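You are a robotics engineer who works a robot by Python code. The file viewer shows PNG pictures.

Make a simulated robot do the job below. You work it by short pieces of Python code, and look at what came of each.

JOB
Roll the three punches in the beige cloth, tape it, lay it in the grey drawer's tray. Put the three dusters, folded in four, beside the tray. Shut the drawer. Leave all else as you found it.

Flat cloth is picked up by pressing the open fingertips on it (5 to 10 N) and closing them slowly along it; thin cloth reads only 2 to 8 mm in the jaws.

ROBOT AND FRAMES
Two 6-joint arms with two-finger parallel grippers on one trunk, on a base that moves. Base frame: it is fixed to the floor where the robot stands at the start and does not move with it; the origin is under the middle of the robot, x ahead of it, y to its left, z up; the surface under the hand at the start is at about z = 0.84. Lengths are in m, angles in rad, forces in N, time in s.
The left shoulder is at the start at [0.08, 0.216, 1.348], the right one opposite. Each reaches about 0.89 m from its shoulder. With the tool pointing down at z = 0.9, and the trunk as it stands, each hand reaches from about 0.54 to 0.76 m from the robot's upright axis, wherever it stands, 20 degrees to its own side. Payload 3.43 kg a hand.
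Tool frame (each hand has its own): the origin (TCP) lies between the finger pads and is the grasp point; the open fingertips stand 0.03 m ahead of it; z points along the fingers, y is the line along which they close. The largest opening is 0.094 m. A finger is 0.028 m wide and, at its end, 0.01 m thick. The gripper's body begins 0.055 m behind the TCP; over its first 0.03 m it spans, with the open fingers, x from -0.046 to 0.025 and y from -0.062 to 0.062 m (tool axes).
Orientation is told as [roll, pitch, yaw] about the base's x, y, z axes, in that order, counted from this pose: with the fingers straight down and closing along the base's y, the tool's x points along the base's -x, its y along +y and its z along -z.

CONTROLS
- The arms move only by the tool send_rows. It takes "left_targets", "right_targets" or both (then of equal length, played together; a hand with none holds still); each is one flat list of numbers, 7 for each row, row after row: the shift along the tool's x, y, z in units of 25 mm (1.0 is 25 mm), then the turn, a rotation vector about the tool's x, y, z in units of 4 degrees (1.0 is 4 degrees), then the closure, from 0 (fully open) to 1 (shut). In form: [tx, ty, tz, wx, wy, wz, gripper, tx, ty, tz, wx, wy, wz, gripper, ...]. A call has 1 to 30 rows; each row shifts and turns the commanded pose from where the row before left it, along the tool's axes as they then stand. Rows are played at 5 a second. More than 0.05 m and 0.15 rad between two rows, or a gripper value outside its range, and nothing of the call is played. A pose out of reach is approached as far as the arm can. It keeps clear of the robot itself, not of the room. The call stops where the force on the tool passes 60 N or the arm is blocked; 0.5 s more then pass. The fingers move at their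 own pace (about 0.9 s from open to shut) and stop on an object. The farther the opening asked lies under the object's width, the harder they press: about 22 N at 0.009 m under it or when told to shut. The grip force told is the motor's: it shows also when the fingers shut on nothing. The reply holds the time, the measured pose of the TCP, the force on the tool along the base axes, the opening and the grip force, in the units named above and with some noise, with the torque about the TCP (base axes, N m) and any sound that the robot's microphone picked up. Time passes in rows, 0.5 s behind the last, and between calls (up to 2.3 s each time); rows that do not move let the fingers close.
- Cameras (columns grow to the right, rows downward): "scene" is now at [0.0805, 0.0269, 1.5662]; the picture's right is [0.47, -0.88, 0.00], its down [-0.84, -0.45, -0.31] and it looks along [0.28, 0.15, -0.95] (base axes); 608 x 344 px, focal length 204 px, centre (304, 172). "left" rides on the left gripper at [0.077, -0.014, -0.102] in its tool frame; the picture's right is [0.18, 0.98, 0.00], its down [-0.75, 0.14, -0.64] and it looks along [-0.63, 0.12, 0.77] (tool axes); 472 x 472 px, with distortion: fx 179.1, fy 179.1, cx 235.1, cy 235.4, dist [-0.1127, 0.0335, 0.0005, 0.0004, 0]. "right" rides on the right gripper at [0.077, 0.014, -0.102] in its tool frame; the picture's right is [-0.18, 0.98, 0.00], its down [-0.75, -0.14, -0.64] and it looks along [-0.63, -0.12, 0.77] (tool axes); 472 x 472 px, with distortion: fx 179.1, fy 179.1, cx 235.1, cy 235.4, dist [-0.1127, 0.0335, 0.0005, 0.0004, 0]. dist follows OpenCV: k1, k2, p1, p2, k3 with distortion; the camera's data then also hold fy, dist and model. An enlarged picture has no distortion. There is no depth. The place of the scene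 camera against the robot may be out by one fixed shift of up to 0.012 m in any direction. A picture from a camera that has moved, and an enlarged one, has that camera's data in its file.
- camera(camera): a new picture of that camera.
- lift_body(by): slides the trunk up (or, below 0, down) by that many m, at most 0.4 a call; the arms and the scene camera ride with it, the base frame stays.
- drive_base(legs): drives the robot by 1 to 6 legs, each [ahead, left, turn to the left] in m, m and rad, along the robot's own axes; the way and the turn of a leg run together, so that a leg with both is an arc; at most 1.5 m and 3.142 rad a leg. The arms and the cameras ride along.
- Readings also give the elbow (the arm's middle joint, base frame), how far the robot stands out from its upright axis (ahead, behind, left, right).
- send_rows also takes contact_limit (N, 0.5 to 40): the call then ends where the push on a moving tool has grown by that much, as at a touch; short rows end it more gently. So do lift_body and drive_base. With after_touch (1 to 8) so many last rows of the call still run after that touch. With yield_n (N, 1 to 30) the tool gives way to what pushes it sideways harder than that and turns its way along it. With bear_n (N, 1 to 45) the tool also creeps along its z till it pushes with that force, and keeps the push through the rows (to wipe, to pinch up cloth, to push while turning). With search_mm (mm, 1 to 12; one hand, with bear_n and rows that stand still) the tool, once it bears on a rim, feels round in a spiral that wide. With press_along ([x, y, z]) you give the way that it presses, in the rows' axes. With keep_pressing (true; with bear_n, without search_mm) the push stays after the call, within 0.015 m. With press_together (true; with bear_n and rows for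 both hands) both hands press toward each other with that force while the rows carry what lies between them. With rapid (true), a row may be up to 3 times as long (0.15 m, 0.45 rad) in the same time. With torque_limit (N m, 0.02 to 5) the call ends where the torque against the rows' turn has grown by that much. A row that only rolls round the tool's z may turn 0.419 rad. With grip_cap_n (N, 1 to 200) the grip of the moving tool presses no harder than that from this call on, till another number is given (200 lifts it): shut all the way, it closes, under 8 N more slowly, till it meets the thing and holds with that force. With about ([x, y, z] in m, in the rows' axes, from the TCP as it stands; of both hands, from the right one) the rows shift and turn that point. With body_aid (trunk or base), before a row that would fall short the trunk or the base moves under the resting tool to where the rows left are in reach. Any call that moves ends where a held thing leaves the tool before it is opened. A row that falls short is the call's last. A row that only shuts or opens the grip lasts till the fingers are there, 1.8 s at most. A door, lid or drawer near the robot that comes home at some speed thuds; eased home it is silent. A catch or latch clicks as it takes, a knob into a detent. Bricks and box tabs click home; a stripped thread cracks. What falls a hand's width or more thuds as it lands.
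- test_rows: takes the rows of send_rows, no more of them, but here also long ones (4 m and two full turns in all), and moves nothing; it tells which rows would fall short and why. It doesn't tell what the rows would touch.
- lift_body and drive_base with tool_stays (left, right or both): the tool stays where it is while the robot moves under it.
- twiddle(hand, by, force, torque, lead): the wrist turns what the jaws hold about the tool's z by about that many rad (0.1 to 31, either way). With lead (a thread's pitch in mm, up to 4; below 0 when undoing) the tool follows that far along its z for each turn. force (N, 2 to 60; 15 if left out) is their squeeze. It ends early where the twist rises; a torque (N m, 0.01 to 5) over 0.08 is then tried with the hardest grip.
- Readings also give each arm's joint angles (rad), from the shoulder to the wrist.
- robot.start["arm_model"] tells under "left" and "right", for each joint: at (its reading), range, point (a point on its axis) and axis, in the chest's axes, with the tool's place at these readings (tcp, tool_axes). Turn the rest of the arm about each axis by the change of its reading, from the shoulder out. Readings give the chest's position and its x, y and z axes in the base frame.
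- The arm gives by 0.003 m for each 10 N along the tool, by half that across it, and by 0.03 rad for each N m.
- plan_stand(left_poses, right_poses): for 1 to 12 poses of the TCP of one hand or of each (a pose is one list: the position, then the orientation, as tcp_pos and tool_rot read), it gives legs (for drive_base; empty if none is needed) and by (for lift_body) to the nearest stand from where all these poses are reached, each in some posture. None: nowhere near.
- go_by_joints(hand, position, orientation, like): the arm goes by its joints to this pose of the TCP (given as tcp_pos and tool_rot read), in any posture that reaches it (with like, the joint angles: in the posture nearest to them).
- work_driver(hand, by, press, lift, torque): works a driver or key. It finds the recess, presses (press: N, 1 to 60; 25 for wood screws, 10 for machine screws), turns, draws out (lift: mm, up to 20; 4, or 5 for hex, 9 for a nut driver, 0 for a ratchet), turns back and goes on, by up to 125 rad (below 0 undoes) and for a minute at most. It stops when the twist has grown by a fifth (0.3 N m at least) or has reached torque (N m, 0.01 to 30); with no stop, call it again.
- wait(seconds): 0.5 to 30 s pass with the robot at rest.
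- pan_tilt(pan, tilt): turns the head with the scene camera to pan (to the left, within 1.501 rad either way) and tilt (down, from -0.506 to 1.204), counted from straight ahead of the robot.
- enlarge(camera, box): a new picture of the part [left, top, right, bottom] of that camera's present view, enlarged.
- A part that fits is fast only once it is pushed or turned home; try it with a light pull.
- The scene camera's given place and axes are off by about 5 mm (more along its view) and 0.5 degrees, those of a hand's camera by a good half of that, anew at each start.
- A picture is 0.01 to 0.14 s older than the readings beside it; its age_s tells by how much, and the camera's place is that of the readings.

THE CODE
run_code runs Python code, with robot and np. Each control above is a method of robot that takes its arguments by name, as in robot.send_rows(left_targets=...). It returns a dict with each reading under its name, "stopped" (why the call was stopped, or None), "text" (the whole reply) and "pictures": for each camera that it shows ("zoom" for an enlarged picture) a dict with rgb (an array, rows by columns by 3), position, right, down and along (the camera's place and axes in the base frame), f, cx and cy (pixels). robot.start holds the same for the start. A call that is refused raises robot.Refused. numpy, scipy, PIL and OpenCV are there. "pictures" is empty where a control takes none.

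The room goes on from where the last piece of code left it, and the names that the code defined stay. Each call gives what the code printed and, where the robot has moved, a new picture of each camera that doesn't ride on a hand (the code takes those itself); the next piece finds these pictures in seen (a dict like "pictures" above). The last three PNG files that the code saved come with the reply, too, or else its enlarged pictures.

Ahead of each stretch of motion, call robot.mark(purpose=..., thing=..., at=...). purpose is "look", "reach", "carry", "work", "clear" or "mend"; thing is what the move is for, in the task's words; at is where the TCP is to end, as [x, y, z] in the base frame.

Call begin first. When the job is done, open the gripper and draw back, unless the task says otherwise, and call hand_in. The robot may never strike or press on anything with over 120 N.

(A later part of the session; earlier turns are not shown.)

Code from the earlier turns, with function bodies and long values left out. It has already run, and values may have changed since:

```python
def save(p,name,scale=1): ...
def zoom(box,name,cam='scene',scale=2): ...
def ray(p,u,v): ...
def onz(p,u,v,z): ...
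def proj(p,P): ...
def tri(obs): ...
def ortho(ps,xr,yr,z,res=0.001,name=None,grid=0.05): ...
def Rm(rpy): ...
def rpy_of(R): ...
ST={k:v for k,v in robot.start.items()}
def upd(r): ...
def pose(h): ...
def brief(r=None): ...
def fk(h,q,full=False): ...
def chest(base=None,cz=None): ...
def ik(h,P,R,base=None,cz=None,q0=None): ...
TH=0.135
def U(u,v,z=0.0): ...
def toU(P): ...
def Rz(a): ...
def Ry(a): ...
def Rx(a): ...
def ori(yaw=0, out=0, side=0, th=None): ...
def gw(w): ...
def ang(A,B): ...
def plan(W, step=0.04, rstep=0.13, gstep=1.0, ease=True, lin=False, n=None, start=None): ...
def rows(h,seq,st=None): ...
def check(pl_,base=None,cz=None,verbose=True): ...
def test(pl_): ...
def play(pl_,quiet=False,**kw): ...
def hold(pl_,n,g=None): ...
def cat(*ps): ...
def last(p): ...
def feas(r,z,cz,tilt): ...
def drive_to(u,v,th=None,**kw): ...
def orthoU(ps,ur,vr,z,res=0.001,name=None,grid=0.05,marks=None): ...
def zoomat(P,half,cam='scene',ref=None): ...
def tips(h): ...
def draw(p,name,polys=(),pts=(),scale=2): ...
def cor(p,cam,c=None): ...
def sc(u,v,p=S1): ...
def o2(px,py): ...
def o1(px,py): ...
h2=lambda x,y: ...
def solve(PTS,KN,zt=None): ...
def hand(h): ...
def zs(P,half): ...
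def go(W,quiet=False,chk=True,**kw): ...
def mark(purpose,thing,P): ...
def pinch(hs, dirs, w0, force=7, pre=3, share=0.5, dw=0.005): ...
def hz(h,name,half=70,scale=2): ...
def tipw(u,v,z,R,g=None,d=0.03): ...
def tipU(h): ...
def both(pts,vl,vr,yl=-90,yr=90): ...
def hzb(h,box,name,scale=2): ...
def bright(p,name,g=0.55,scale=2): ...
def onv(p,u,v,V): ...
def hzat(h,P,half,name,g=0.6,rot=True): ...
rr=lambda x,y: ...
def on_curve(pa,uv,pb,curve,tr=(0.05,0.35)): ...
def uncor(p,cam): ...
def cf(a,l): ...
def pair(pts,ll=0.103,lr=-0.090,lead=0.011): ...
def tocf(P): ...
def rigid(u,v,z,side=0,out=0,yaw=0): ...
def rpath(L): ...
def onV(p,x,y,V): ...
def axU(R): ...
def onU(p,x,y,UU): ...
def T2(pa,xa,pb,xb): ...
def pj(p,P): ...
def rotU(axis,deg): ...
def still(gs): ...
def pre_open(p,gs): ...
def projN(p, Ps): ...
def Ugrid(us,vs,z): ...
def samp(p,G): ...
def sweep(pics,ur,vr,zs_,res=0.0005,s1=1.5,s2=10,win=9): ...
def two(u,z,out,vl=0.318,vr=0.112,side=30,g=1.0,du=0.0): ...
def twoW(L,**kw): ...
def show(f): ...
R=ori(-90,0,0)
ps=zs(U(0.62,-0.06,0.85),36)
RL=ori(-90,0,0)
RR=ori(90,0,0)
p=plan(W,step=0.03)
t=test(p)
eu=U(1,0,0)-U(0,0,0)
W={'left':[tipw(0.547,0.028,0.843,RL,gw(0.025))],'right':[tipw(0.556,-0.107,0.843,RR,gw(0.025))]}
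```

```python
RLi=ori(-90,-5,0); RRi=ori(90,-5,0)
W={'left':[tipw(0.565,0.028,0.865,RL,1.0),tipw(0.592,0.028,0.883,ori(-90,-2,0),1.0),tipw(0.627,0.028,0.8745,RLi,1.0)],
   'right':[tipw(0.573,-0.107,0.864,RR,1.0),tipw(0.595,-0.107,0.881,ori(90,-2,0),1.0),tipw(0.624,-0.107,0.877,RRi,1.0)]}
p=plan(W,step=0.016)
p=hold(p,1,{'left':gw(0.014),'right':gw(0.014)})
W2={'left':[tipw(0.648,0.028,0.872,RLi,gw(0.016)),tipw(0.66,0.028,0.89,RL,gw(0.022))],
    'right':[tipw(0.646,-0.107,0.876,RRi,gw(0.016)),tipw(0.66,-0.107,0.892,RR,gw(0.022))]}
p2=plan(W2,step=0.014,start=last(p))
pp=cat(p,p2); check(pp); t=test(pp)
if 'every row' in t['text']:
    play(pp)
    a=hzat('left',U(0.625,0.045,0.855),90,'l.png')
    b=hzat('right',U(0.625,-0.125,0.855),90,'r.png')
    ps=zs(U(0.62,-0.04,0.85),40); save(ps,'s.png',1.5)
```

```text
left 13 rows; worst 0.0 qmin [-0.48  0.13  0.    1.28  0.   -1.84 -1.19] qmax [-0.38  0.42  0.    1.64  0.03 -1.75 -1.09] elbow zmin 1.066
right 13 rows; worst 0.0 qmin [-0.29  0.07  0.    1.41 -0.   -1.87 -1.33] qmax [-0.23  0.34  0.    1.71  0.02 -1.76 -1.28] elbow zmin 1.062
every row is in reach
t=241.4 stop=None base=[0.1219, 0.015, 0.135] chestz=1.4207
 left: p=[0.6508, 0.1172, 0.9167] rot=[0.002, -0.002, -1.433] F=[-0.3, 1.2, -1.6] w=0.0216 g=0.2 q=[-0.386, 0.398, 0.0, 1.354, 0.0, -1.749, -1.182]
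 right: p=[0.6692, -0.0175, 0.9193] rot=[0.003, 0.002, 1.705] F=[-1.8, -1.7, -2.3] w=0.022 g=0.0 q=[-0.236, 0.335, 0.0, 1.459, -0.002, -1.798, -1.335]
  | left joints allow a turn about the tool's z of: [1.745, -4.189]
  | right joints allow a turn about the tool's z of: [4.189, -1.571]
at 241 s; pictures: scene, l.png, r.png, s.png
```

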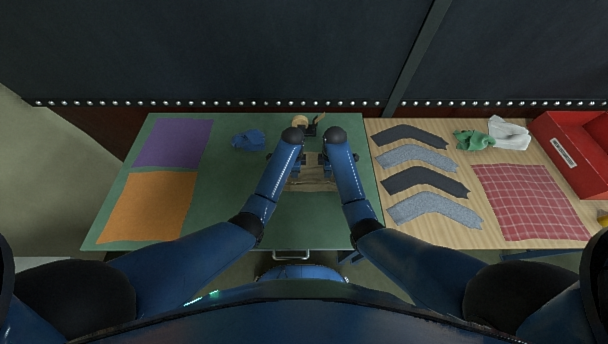

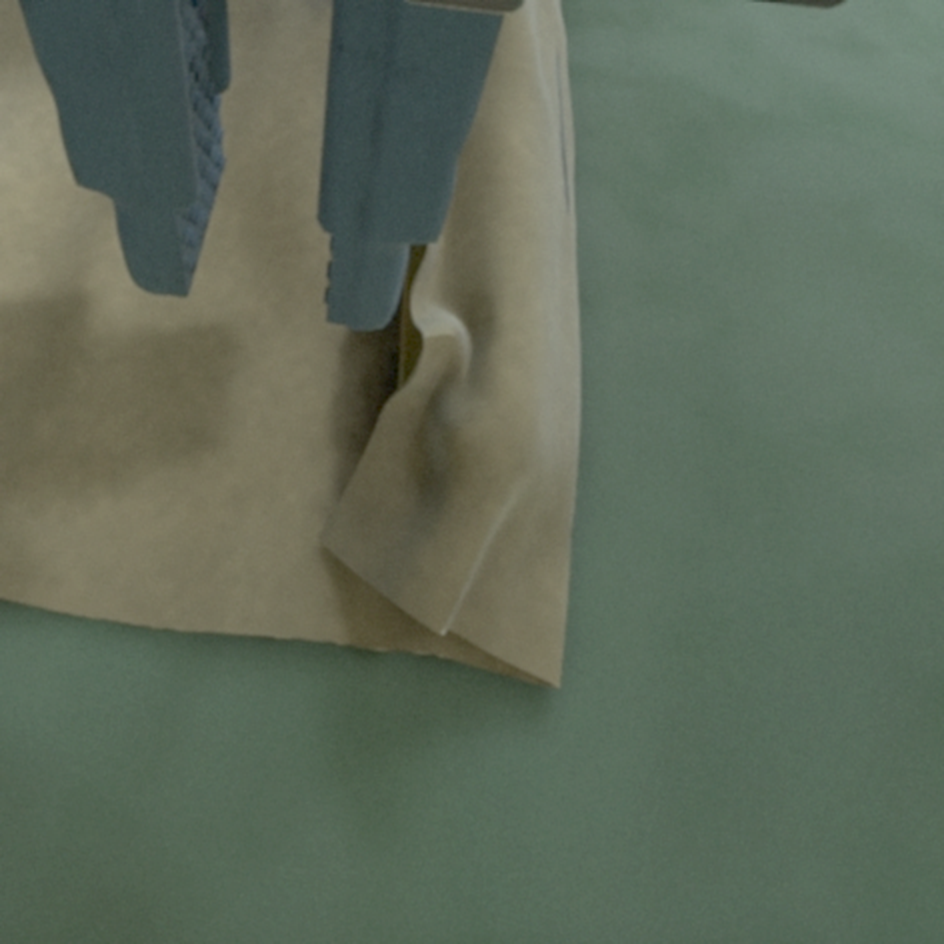

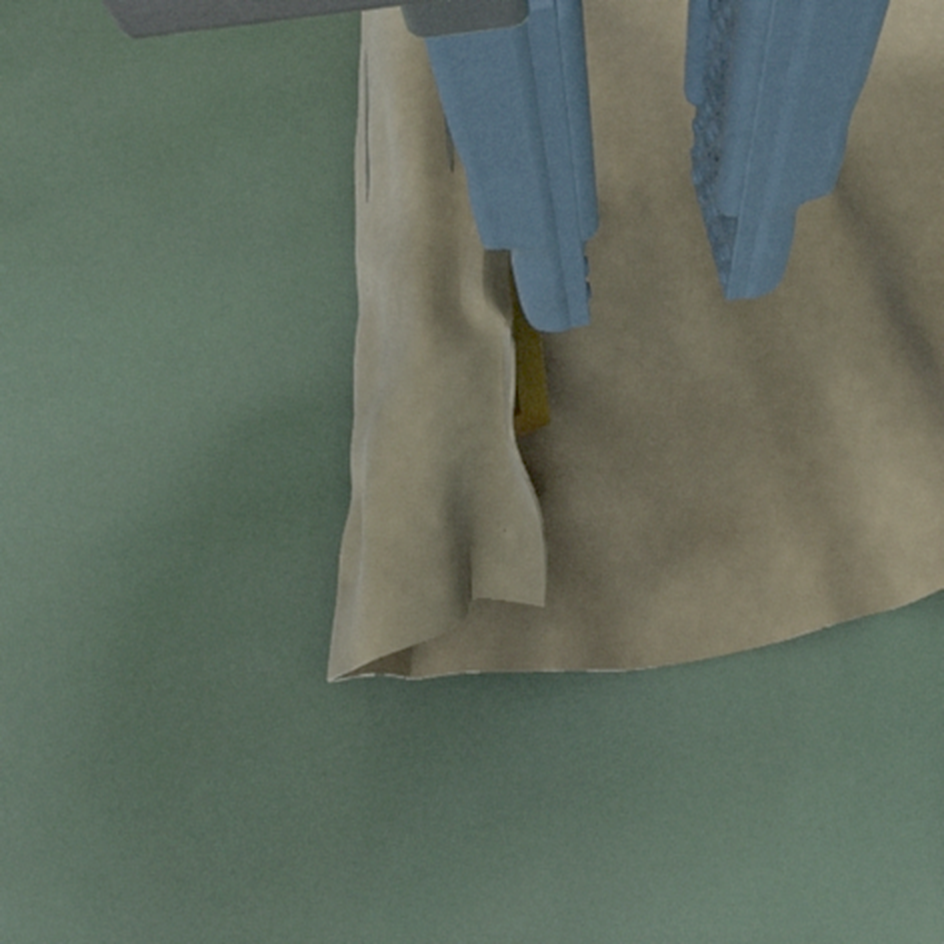

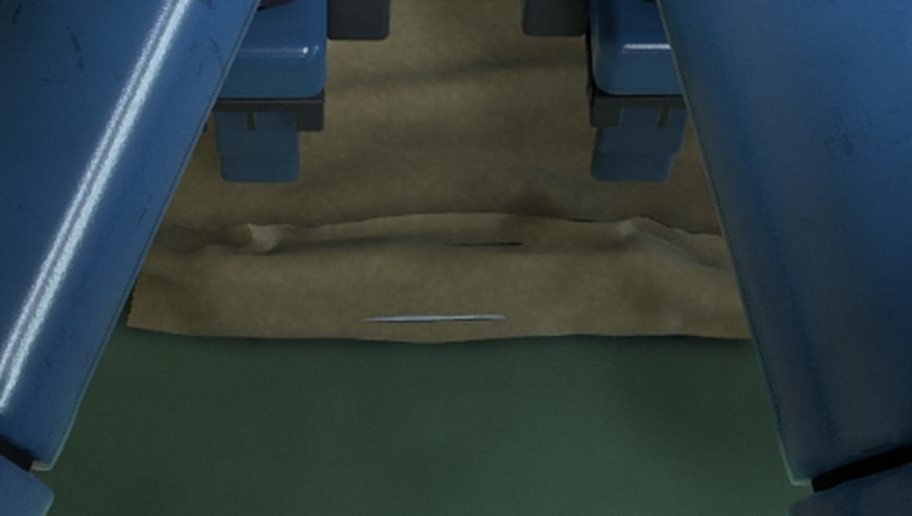

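```python
print(ST['robot x, y, heading'], toU([*ST['robot x, y, heading'][:2],0]))
for bu in (0.15,0.165,0.18):
    B=U(bu,0.0,0); base=[B[0],B[1],TH]
    for h,v,yw in (('left',0.04,-90),('right',-0.115,90)):
        w=tipw(0.803,v,0.841,ori(yw,0,0)); q,e,el=ik(h,w[0],w[1],base=base)
        print(bu,h,np.round(q,2),round(e,4))
am=robot.start['arm_model']['left']; print([j['range'] for j in am['joints']] if 'joints' in am else am)
```

```text
[0.1219, 0.015, 0.135] [ 0.123 -0.002  0.   ]
0.15 left [-0.3   0.94  0.    0.22  0.   -1.14 -1.27] 0.0058
0.15 right [-0.17  0.8   0.    0.51  0.   -1.31 -1.4 ] 0.0
0.165 left [-0.3   0.83  0.    0.45  0.   -1.28 -1.27] 0.0
0.165 right [-0.18  0.69  0.    0.71  0.   -1.4  -1.39] 0.0
0.18 left [-0.31  0.72  0.    0.66  0.   -1.38 -1.26] 0.0
0.18 right [-0.18  0.62  0.    0.84  0.   -1.46 -1.39] 0.0
{'at': [0.11327, -0.3351, 0.0, 2.23751, 0.00192, -1.90223, -0.1131], 'range': [[-1.8675, 1.8675], [-1.15192, 2.16421], [0.0, 0.0], [0.03491, 2.56563], [-2.86234, 2.86234], [-2.00713, 2.00713], [-3.00197, 3.00197]], 'point': [[0.0798, 0.2156, 0.1021], [0.0798, 0.2156, 0.0002], [0.0443, 0.2116, -0.1025], [-0.0038, 0.2061, -0.3542], [0.1036, 0.2183, -0.3561], [0.3065, 0.2414, -0.2858], [0.3065, 0.2413, -0.3558]], 'axis': [[-0.0001, 0.0, 1.0], [0.113, -0.9936, 0.0], [0.0, 0.0, 0.0], [0.113, -0.9936, 0.0], [-0.9394, -0.1068, -0.3257], [0.1124, -0.9937, 0.0018], [-0.0006, 0.0017, 1.0]], 'slides': [False, False, False, False, False, False, False], 'tcp': [0.3066, 0.241, -0.4908], 'tool_axes': [[-1.0, 0.0005, -0.0006], [0.0005, 1.0, -0.0017], [0.0006, -0.0017, -1.0]]}
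at 241 s; pictures: none, as the robot has not moved
```

```python
mark('reach','far edge of the beige cloth',U(0.803,0.04,0.872))
drive_to(0.167,0.0)
W={'left':[tipw(0.76,0.038,0.875,ori(-90,2,0),gw(0.025)),tipw(0.802,0.042,0.86,RL,gw(0.025))],
   'right':[tipw(0.76,-0.113,0.875,ori(90,2,0),gw(0.025)),tipw(0.80,-0.118,0.86,RR,gw(0.025))]}
p=plan(W,step=0.03)
check(p); t=test(p)
if 'every row' in t['text']:
    play(p)
    a=hzat('left',U(0.80,0.05,0.843),60,'l.png')
    b=hzat('right',U(0.80,-0.125,0.843),60,'r.png')
    o=orthoU([a],(0.77,0.83),(0.0,0.10),0.8415,0.0002,'o.png',0.01)
```

```text
left 5 rows; worst 0.0 qmin [-0.37  0.44  0.    0.64 -0.01 -1.71 -1.27] qmax [-0.3   0.76  0.    1.28  0.   -1.4  -1.2 ] elbow zmin 1.108
right 5 rows; worst 0.0 qmin [-0.22  0.37  0.    0.84 -0.01 -1.76 -1.4 ] qmax [-0.17  0.65  0.    1.39  0.   -1.49 -1.35] elbow zmin 1.097
every row is in reach
t=245.0 stop=None base=[0.1629, 0.022, 0.135] chestz=1.4207
 left: p=[0.7883, 0.1493, 0.8902] rot=[0.002, -0.002, -1.431] F=[0.5, 0.1, 0.0] w=0.0244 g=0.0 q=[-0.302, 0.742, 0.0, 0.681, 0.0, -1.421, -1.264]
 right: p=[0.8079, -0.0095, 0.8904] rot=[-0.002, 0.002, 1.705] F=[-1.9, 0.7, -0.1] w=0.0252 g=0.1 q=[-0.176, 0.642, 0.0, 0.866, -0.002, -1.504, -1.395]
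  | left joints allow a turn about the tool's z of: [1.745, -4.189]
  | right joints allow a turn about the tool's z of: [4.363, -1.571]
at 245 s; pictures: scene, l.png, r.png, o.png
```

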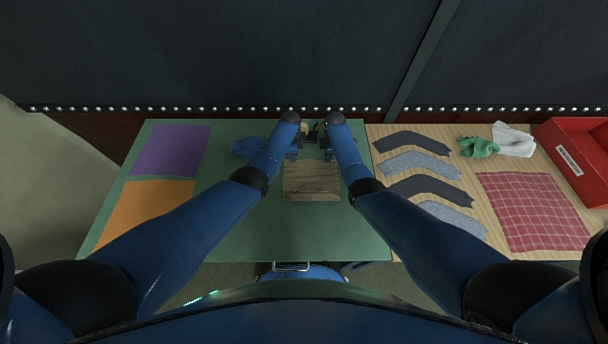

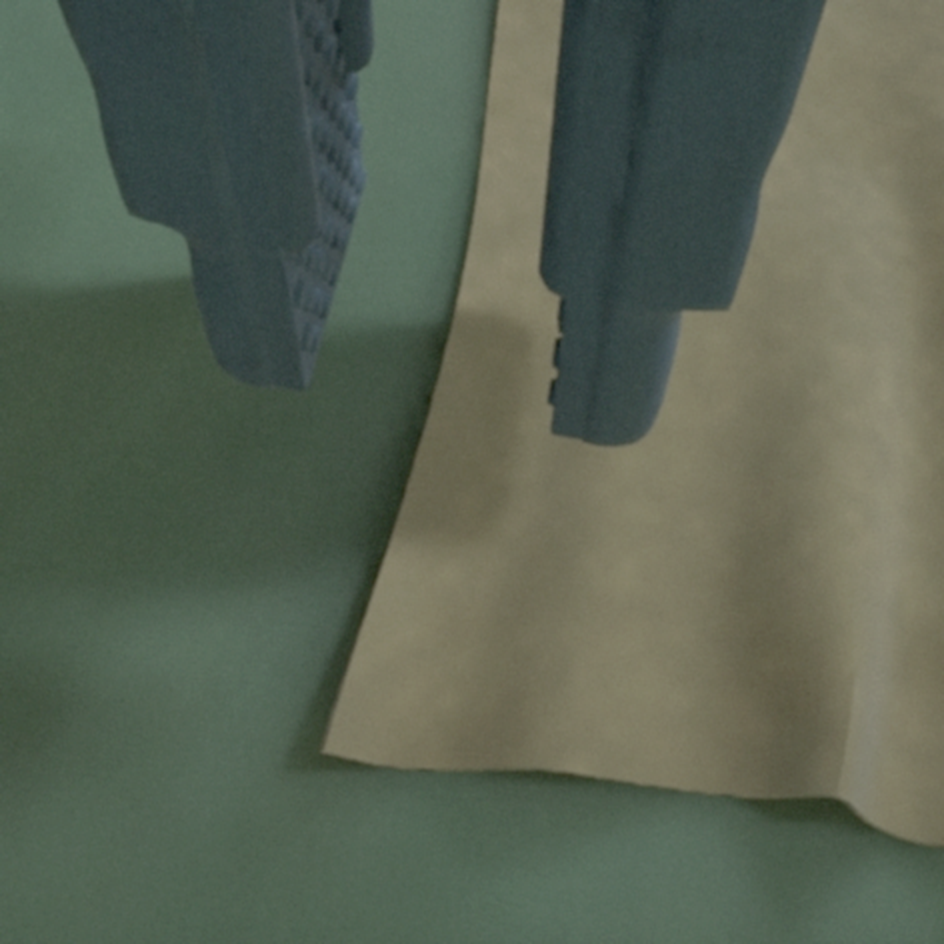

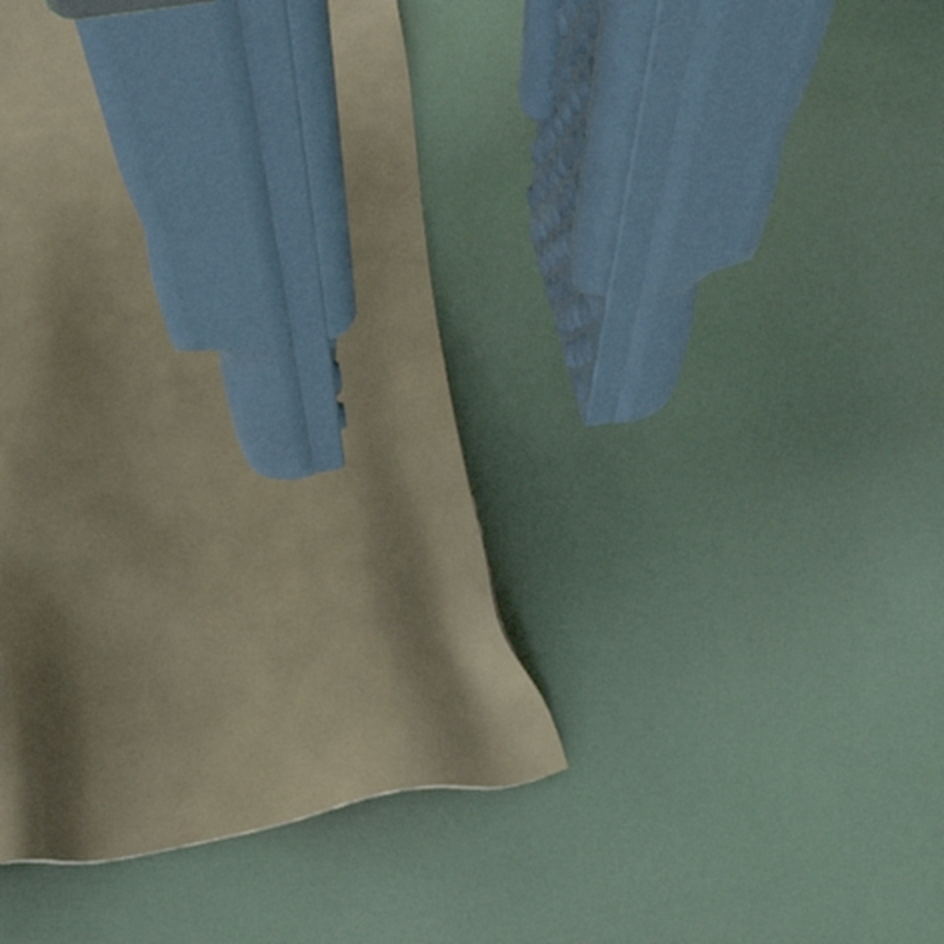

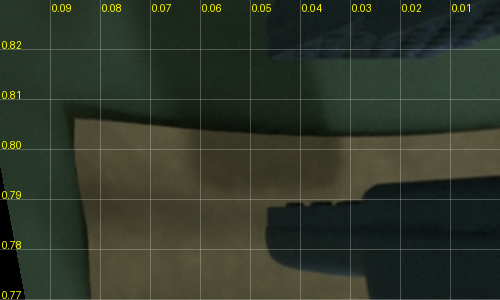

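```python
def pair(u,z,out,vl,vr,side=0,g=1.0,du=0.0):
    return two(u,z,out,vl=vl,vr=vr,side=side,g=g,du=du)
for u,z in [(0.74,0.92),(0.65,0.955),(0.57,0.965),(0.54,0.955),(0.515,0.91),(0.51,0.87),(0.52,0.855)]:
    res=[]
    for out in (0,10,20,30,40,50):
        l,r_=pair(u,z,out,0.042,-0.118)
        e=max(ik('left',l[0],l[1])[1],ik('right',r_[0],r_[1])[1])
        res.append((out,round(e,3)))
    print(u,z,res)
```

```text
0.74 0.92 [(0, 0.0), (10, 0.0), (20, 0.0), (30, 0.0), (40, 0.0), (50, 0.0)]
0.65 0.955 [(0, 0.008), (10, 0.0), (20, 0.0), (30, 0.0), (40, 0.0), (50, 0.0)]
0.57 0.965 [(0, 0.023), (10, 0.0), (20, 0.0), (30, 0.0), (40, 0.0), (50, 0.0)]
0.54 0.955 [(0, 0.018), (10, 0.0), (20, 0.0), (30, 0.0), (40, 0.0), (50, 0.0)]
0.515 0.91 [(0, 0.0), (10, 0.0), (20, 0.0), (30, 0.0), (40, 0.0), (50, 0.0)]
0.51 0.87 [(0, 0.0), (10, 0.0), (20, 0.0), (30, 0.0), (40, 0.0), (50, 0.0)]
0.52 0.855 [(0, 0.0), (10, 0.0), (20, 0.0), (30, 0.0), (40, 0.0), (50, 0.0)]
at 245 s; pictures: none, as the robot has not moved
```

```python
W={'left':[tipw(0.802,0.042,0.843,RL,gw(0.025))],'right':[tipw(0.80,-0.118,0.843,RR,gw(0.025))]}
play(plan(W,step=0.012),True)
mark('work','beige cloth round the punches',U(0.53,0.042,0.95))
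pinch(['left','right'],[-eu,-eu],0.025,force=6,pre=2)
if max(ST['left_width'],ST['right_width'])<0.006:
    W=twoW([(0.78,0.87,2),(0.74,0.925,8),(0.66,0.965,18),(0.58,0.965,26),(0.535,0.945,32)],vl=0.042,vr=-0.118,side=0)
    p=plan(W,step=0.03); check(p); t=test(p)
    if 'every row' in t['text']:
        play(p)
        a=hzat('left',U(0.60,0.06,0.88),100,'l.png')
        b=hzat('right',U(0.60,-0.14,0.88),100,'r.png')
        ps=zs(U(0.61,-0.04,0.88),48); save(ps,'s.png',1.5)
```

```text
t=248.3 stop=None base=[0.1629, 0.0221, 0.135] chestz=1.4209
 left: p=[0.7789, 0.1483, 0.8716] rot=[0.003, 0.003, -1.44] F=[1.1, 2.1, 8.4] w=0.0064 g=3.2 q=[-0.309, 0.737, 0.0, 0.628, -0.003, -1.363, -1.265]
 right: p=[0.7974, -0.0102, 0.871] rot=[-0.007, 0.0, 1.705] F=[1.1, -1.7, 6.3] w=0.0016 g=21.8 q=[-0.18, 0.62, 0.0, 0.84, -0.002, -1.454, -1.391]
  | left joints allow a turn about the tool's z of: [1.745, -4.189]
  | right joints allow a turn about the tool's z of: [4.363, -1.571]
at 248 s; pictures: scene
```

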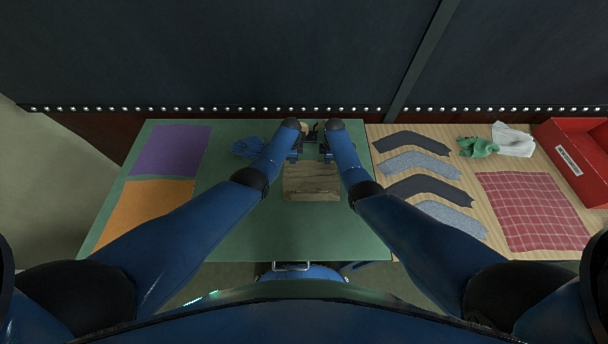

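```python
a=hzat('left',U(0.79,0.055,0.848),45,'l.png')
b=hzat('right',U(0.79,-0.13,0.848),45,'r.png')
```

```text
at 248 s; pictures: l.png, r.png
```

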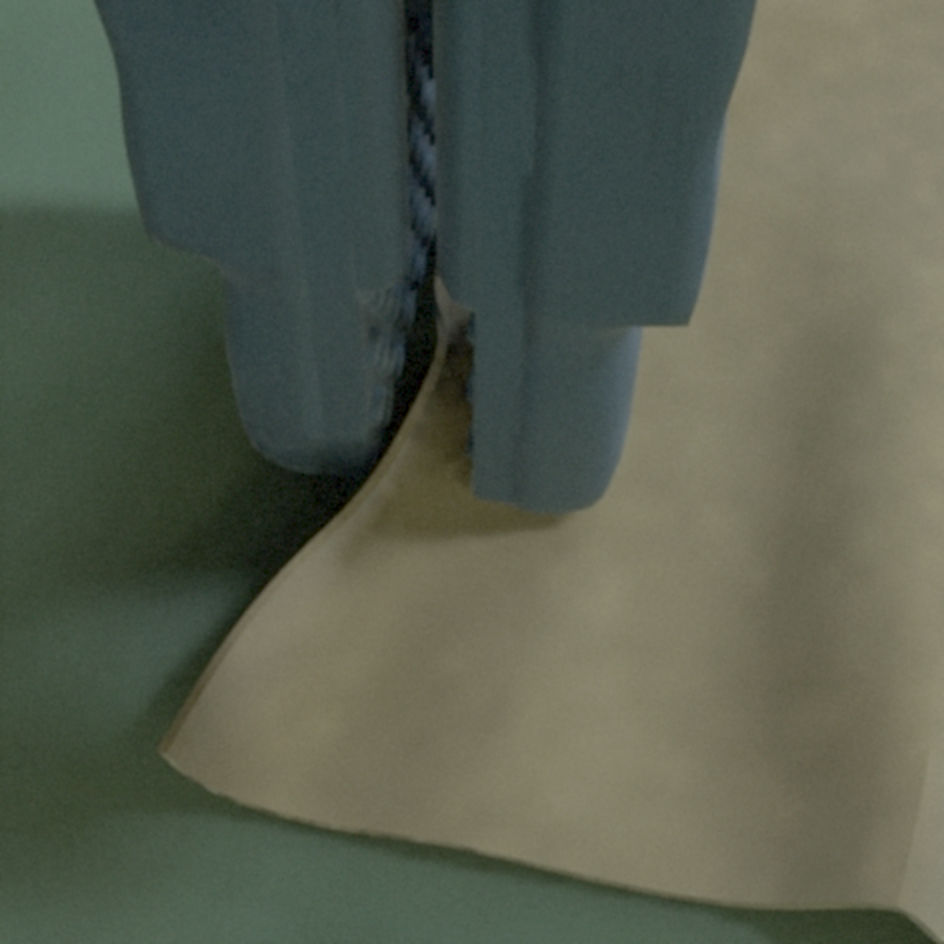

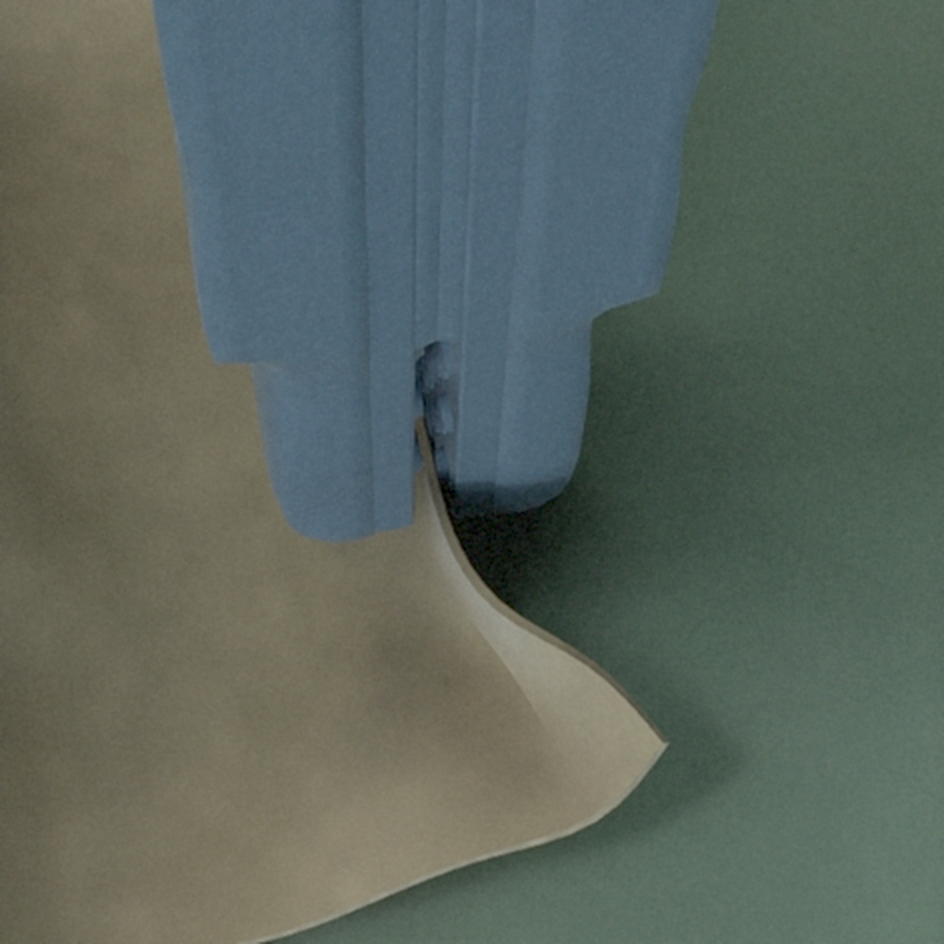

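```python
def nudge(hs,dz,g=1.0):
    return {h:[(pose(h)[0]+np.array([0,0,dz]),pose(h)[1],g)] for h in hs}
p=nudge(['left','right'],0.0015); p=hold(p,1)
play(p)
```

```text
t=248.9 stop=None base=[0.1629, 0.022, 0.135] chestz=1.4206
 left: p=[0.779, 0.1482, 0.8716] rot=[0.002, 0.003, -1.442] F=[0.8, 2.2, 5.5] w=0.0064 g=3.4 q=[-0.309, 0.733, 0.0, 0.635, -0.003, -1.37, -1.265]
 right: p=[0.7967, -0.0104, 0.871] rot=[-0.005, 0.0, 1.705] F=[2.0, -0.5, 3.2] w=0.0016 g=21.9 q=[-0.18, 0.614, 0.0, 0.852, -0.002, -1.461, -1.391]
  | left joints allow a turn about the tool's z of: [1.745, -4.189]
  | right joints allow a turn about the tool's z of: [4.363, -1.571]
at 249 s; pictures: scene
```

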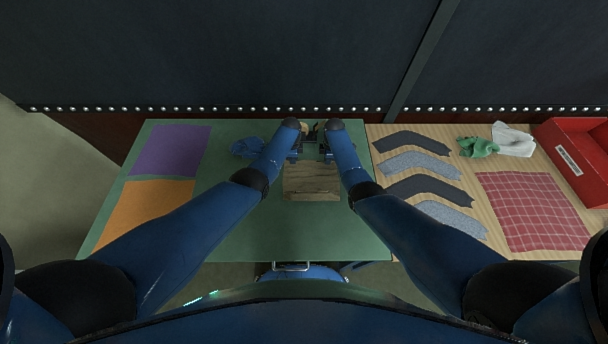

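```python
p=nudge(['left'],0.0025,gw(0.012)); p=hold(p,1); p=hold(p,1,{'left':1.0})
play(p)
a=hzat('left',U(0.79,0.055,0.848),45,'l.png')
```

```text
t=250.0 stop=None base=[0.1629, 0.022, 0.135] chestz=1.4207
 left: p=[0.7777, 0.1488, 0.8719] rot=[0.002, 0.003, -1.442] F=[0.4, 0.4, 0.1] w=0.0016 g=21.5 q=[-0.307, 0.723, 0.0, 0.656, -0.003, -1.379, -1.267]
 right: p=[0.7969, -0.0103, 0.871] rot=[-0.004, 0.0, 1.705] F=[0.9, -0.8, 3.4] w=0.0016 g=21.9 q=[-0.18, 0.616, 0.0, 0.846, -0.002, -1.461, -1.391]
  | left joints allow a turn about the tool's z of: [1.745, -4.189]
at 250 s; pictures: scene, l.png
```

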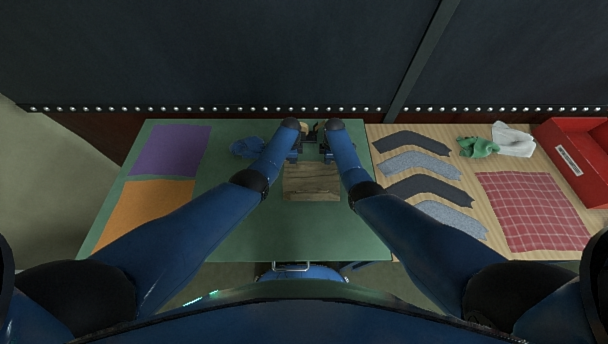

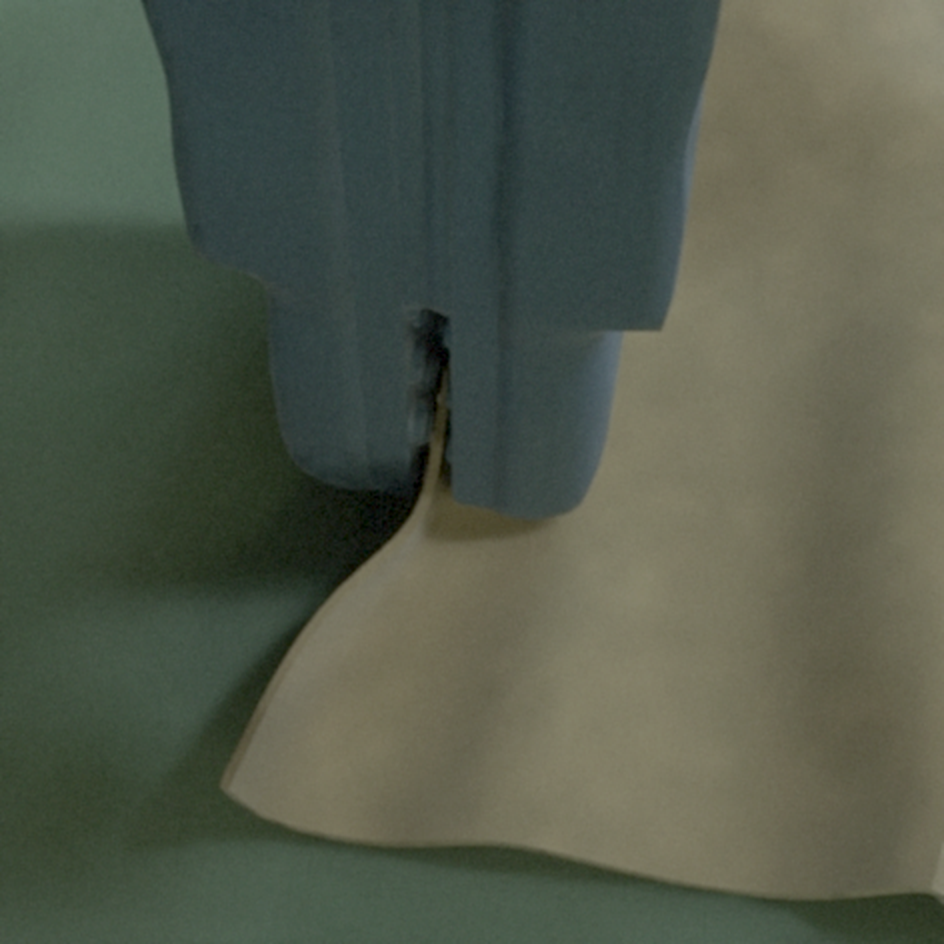

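```python
W=twoW([(0.78,0.87,2),(0.74,0.925,8),(0.66,0.965,18),(0.58,0.965,26),(0.535,0.945,32)],vl=0.042,vr=-0.118,side=0)
p=plan(W,step=0.03); check(p); t=test(p)
if 'every row' in t['text']:
    play(p)
    a=hzat('left',U(0.60,0.06,0.88),100,'l.png')
    b=hzat('right',U(0.60,-0.14,0.88),100,'r.png')
    ps=zs(U(0.61,-0.04,0.88),48); save(ps,'s.png',1.5)
```

```text
left 12 rows; worst 0.0 qmin [-0.81 -0.29  0.    0.83 -0.39 -1.8  -1.26] qmax [-0.31  0.66  0.    2.24 -0.01 -1.47 -0.83] elbow zmin 1.057
right 12 rows; worst 0.0 qmin [-0.53 -0.44  0.    0.97 -0.28 -1.81 -1.39] qmax [-0.18  0.57  0.    2.34 -0.   -1.41 -1.06] elbow zmin 1.057
every row is in reach
t=252.9 stop=None base=[0.1629, 0.022, 0.135] chestz=1.4208
 left: p=[0.5094, 0.1113, 0.9708] rot=[0.555, 0.002, -1.431] F=[0.8, 0.5, -1.8] w=0.0016 g=21.8 q=[-0.81, -0.29, 0.0, 2.236, -0.394, -1.546, -0.827]
 right: p=[0.5313, -0.0473, 0.9704] rot=[-0.553, -0.003, 1.71] F=[-1.4, -0.5, -0.1] w=0.0016 g=22.1 q=[-0.524, -0.438, 0.0, 2.339, -0.265, -1.412, -1.075]
  | left joints allow a turn about the tool's z of: [2.094, -3.84]
  | right joints allow a turn about the tool's z of: [4.014, -1.92]
at 253 s; pictures: scene, l.png, r.png, s.png
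```

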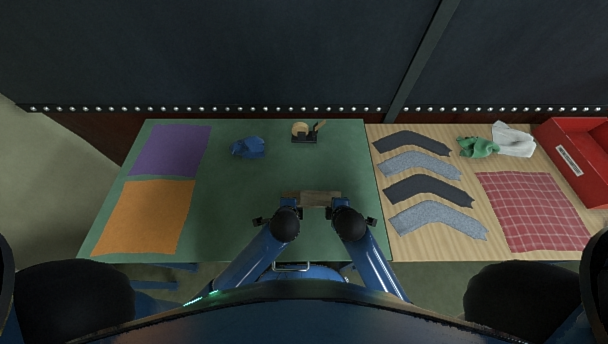

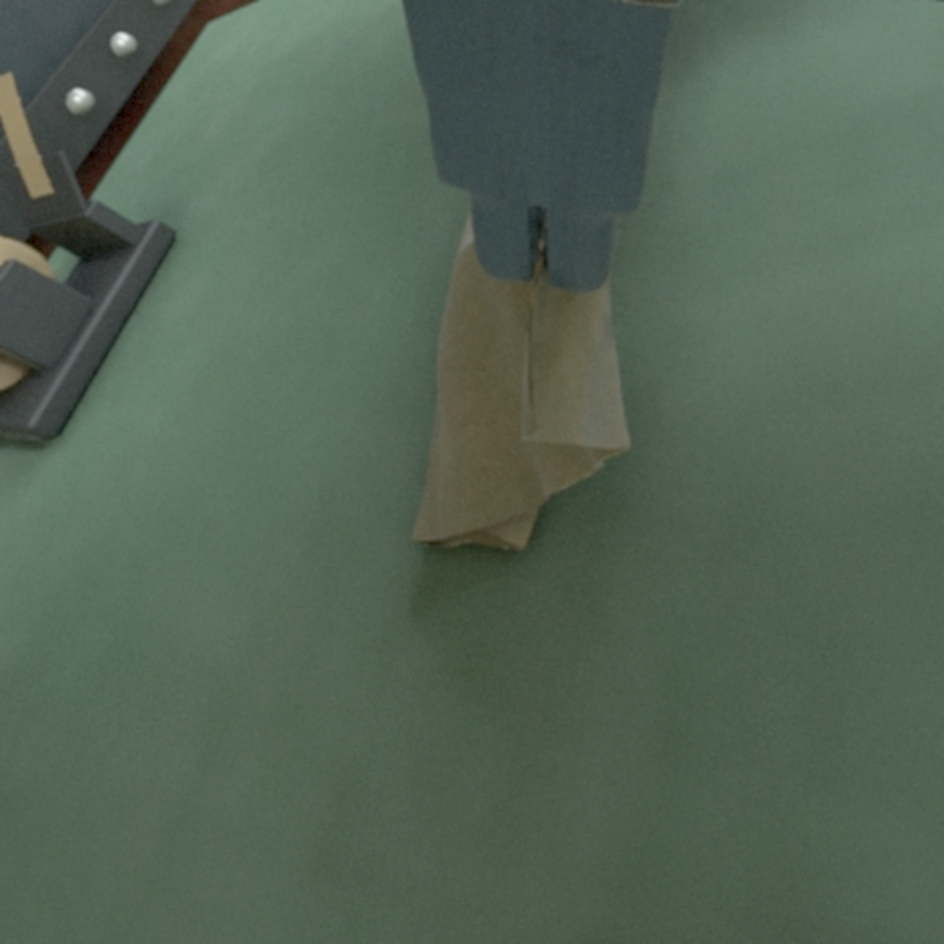

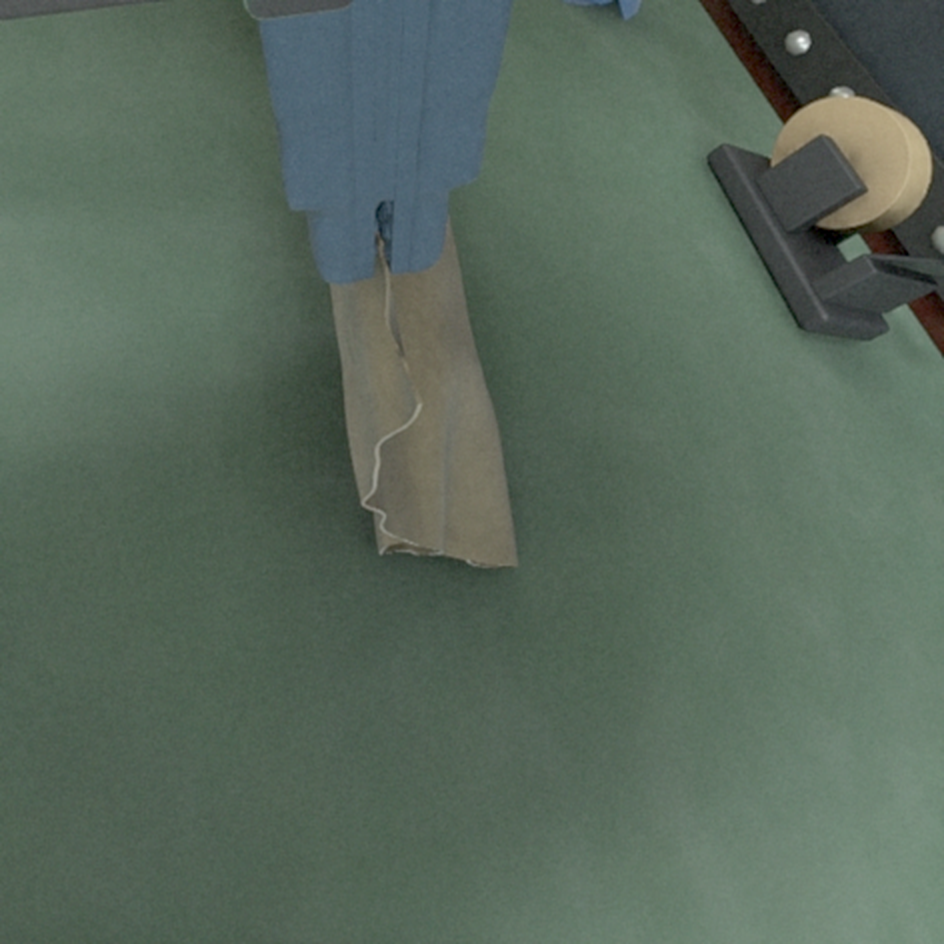

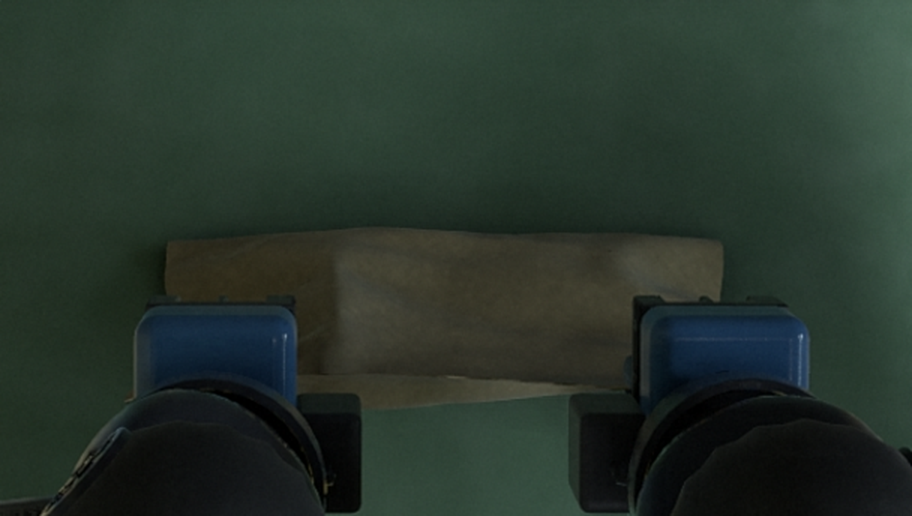

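```python
W=twoW([(0.513,0.92,36),(0.504,0.885,40),(0.505,0.856,42)],vl=0.042,vr=-0.118,side=0)
p=plan(W,step=0.024)
p=hold(p,1,{'left':gw(0.014),'right':gw(0.014)})
W2=twoW([(0.488,0.858,42,{'g':gw(0.018)}),(0.485,0.885,36,{'g':gw(0.03)})],vl=0.042,vr=-0.118,side=0)
pp=cat(p,plan(W2,step=0.016,start=last(p)))
check(pp); t=test(pp)
```

```text
left 11 rows; worst 0.0 qmin [-1.09 -0.44  0.    1.97 -0.68 -1.51 -0.78] qmax [-0.85 -0.32  0.    2.23 -0.42 -1.2  -0.36] elbow zmin 1.066
right 11 rows; worst 0.0 qmin [-0.83 -0.62  0.    2.06 -0.61 -1.36 -1.02] qmax [-0.56 -0.47  0.    2.33 -0.3  -0.98 -0.54] elbow zmin 1.082
left hand would fall short: row 9 (row 9: the arm would meet the robot's body; short by 0.006 m and 0.017 rad; another posture of the arm reaches the last pose; with body_aid the robot looks for a place from which the rows are in reach)
at 253 s; pictures: scene
```

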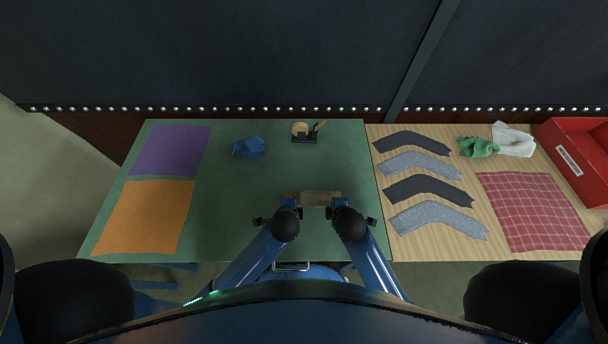

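```python
W=twoW([(0.513,0.92,30,{'side':3}),(0.504,0.885,28,{'side':6}),(0.505,0.856,26,{'side':8})],vl=0.042,vr=-0.118)
p=plan(W,step=0.024)
p=hold(p,1,{'left':gw(0.014),'right':gw(0.014)})
W2=twoW([(0.489,0.859,24,{'g':gw(0.018)}),(0.487,0.885,20,{'g':gw(0.03)}),(0.54,0.905,12,{'g':gw(0.05),'side':14,'vl':0.02,'vr':-0.11})],vl=0.042,vr=-0.118,side=8)
pp=cat(p,plan(W2,step=0.02,start=last(p)))
check(pp); t=test(pp)
if 'every row' in t['text']:
    play(pp)
    a=hzat('left',U(0.59,0.05,0.85),100,'l.png')
    b=hzat('right',U(0.59,-0.13,0.85),100,'r.png')
    ps=zs(U(0.59,-0.04,0.85),48); save(ps,'s.png',1.5)
```

```text
left 14 rows; worst 0.0 qmin [-0.82 -0.41  0.    2.06 -0.38 -1.6  -1.01] qmax [-0.52 -0.18  0.    2.23  0.1  -1.24 -0.74] elbow zmin 1.058
right 14 rows; worst 0.0 qmin [-0.53 -0.54  0.    2.13 -0.25 -1.64 -1.31] qmax [-0.2  -0.27  0.    2.33  0.19 -1.15 -1.03] elbow zmin 1.062
every row is in reach
t=257.3 stop=None base=[0.1629, 0.022, 0.135] chestz=1.4207
 left: p=[0.5257, 0.0983, 0.9333] rot=[0.208, -0.248, -1.438] F=[0.3, 2.0, -0.1] w=0.0504 g=0.0 q=[-0.515, -0.18, 0.0, 2.089, 0.108, -1.604, -1.011]
 right: p=[0.5446, -0.0448, 0.9331] rot=[-0.209, -0.244, 1.702] F=[-3.5, -0.7, 0.7] w=0.0504 g=0.1 q=[-0.201, -0.274, 0.0, 2.168, 0.19, -1.635, -1.304]
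  | left joints allow a turn about the tool's z of: [1.92, -4.014]
  | right joints allow a turn about the tool's z of: [4.189, -1.571]
at 257 s; pictures: scene, l.png, r.png, s.png
```

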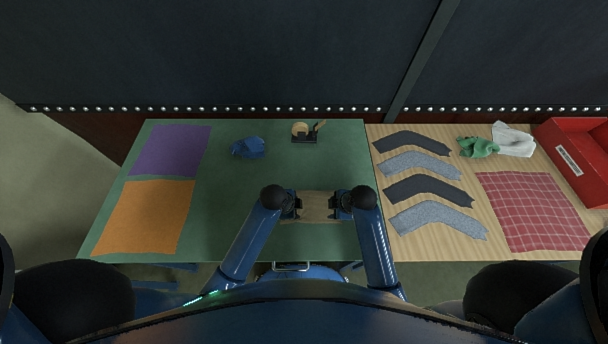

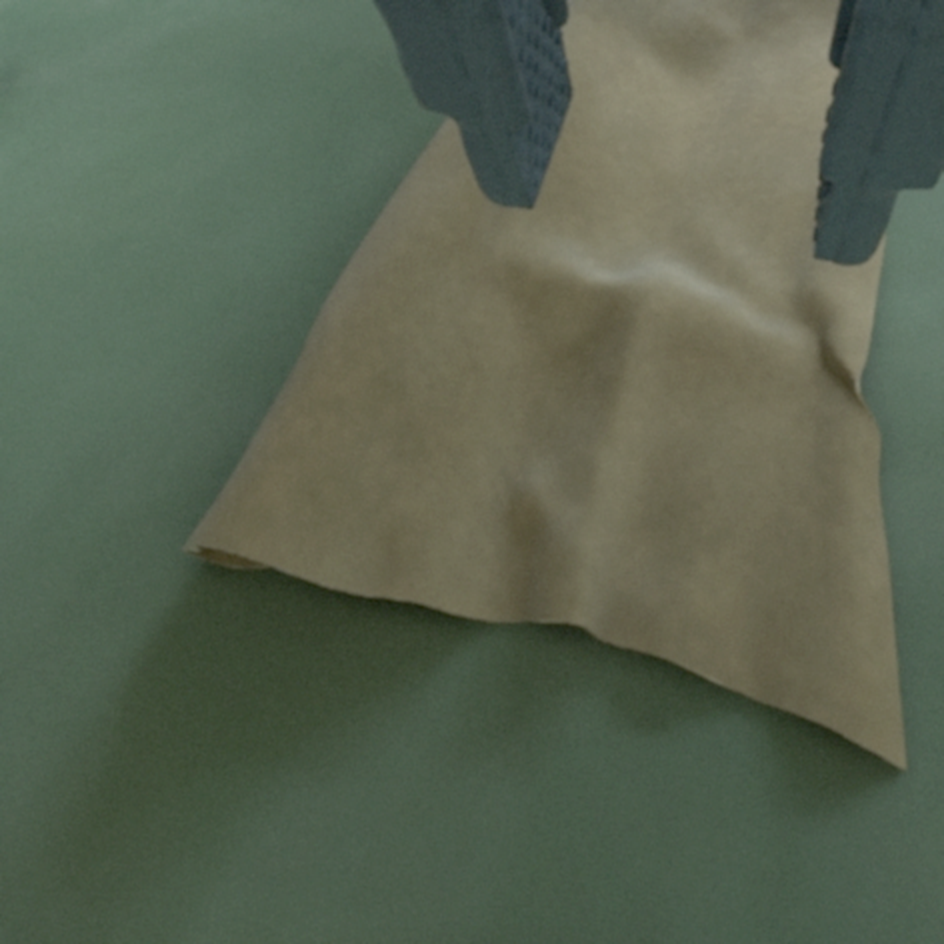

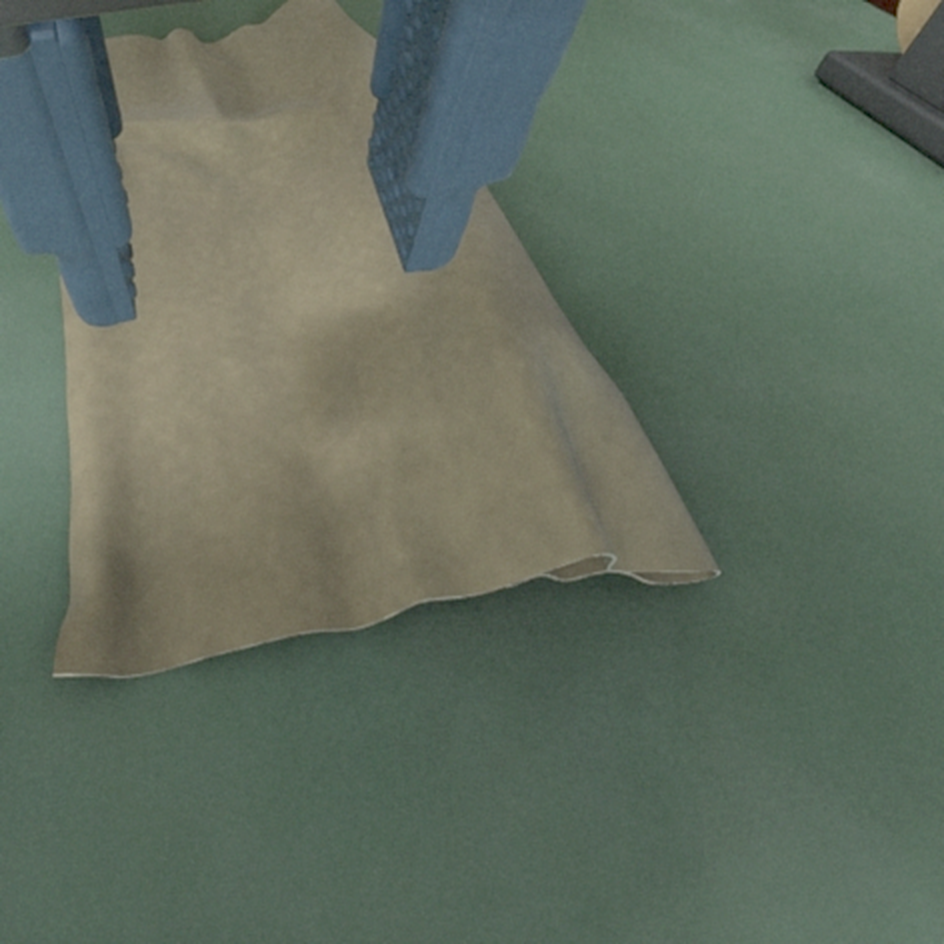

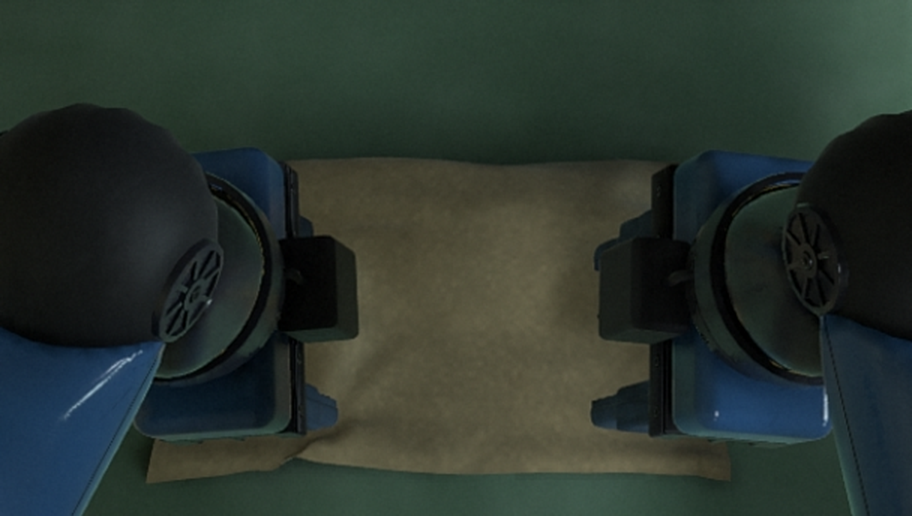

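```python
for z in (0.85,0.858,0.87):
    print(z,[np.round(toU(onz(b,*rr(x,y),z)),3)[:2] for x,y in [(490,190),(545,280),(590,355),(620,390)]],[np.round(toU(onz(a,*rr(x,y),z)),3)[:2] for x,y in [(445,120),(385,205),(335,290)]],[np.round(toU(onz(ps,x/1.5,y/1.5,z)),3)[:2] for x,y in [(370,157),(500,164),(600,160)]])
print([np.round(toU(onz(ps,x/1.5,y/1.5,0.842)),3)[:2] for x,y in [(150,482),(295,460),(450,473),(728,480)]])
RLg=ori(-90,0,-19); RRg=ori(90,0,19)
W={'left':[tipw(0.60,-0.005,0.895,ori(-90,3,-18),gw(0.054)),tipw(0.62,-0.013,0.885,RLg,gw(0.054))],
   'right':[tipw(0.60,-0.093,0.895,ori(90,3,18),gw(0.054)),tipw(0.62,-0.087,0.885,RRg,gw(0.054))]}
p=plan(W,step=0.03); check(p); t=test(p)
```

```text
0.85 [array([ 0.65 , -0.039]), array([ 0.647, -0.082]), array([ 0.644, -0.11 ]), array([ 0.646, -0.122])] [array([ 0.654, -0.056]), array([ 0.653, -0.015]), array([0.649, 0.016])] [array([ 0.645, -0.009]), array([ 0.641, -0.068]), array([ 0.644, -0.114])]
0.858 [array([ 0.643, -0.048]), array([ 0.639, -0.089]), array([ 0.637, -0.116]), array([ 0.638, -0.127])] [array([ 0.646, -0.047]), array([ 0.645, -0.008]), array([0.641, 0.022])] [array([ 0.641, -0.009]), array([ 0.638, -0.068]), array([ 0.64 , -0.113])]
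0.87 [array([ 0.631, -0.062]), array([ 0.628, -0.099]), array([ 0.626, -0.124]), array([ 0.627, -0.134])] [array([ 0.634, -0.033]), array([0.633, 0.003]), array([0.629, 0.03 ])] [array([ 0.635, -0.009]), array([ 0.632, -0.067]), array([ 0.634, -0.111])]
[array([0.498, 0.083]), array([0.508, 0.022]), array([ 0.502, -0.043]), array([ 0.5 , -0.16])]
left 5 rows; worst 0.0 qmin [-0.49 -0.13  0.    1.67  0.14 -1.68 -1.13] qmax [-0.38  0.14  0.    2.04  0.31 -1.63 -1.03] elbow zmin 1.057
right 5 rows; worst 0.0 qmin [-0.19 -0.22  0.    1.76  0.22 -1.77 -1.36] qmax [-0.14  0.07  0.    2.12  0.34 -1.67 -1.31] elbow zmin 1.057
every row is in reach
at 257 s; pictures: scene
```

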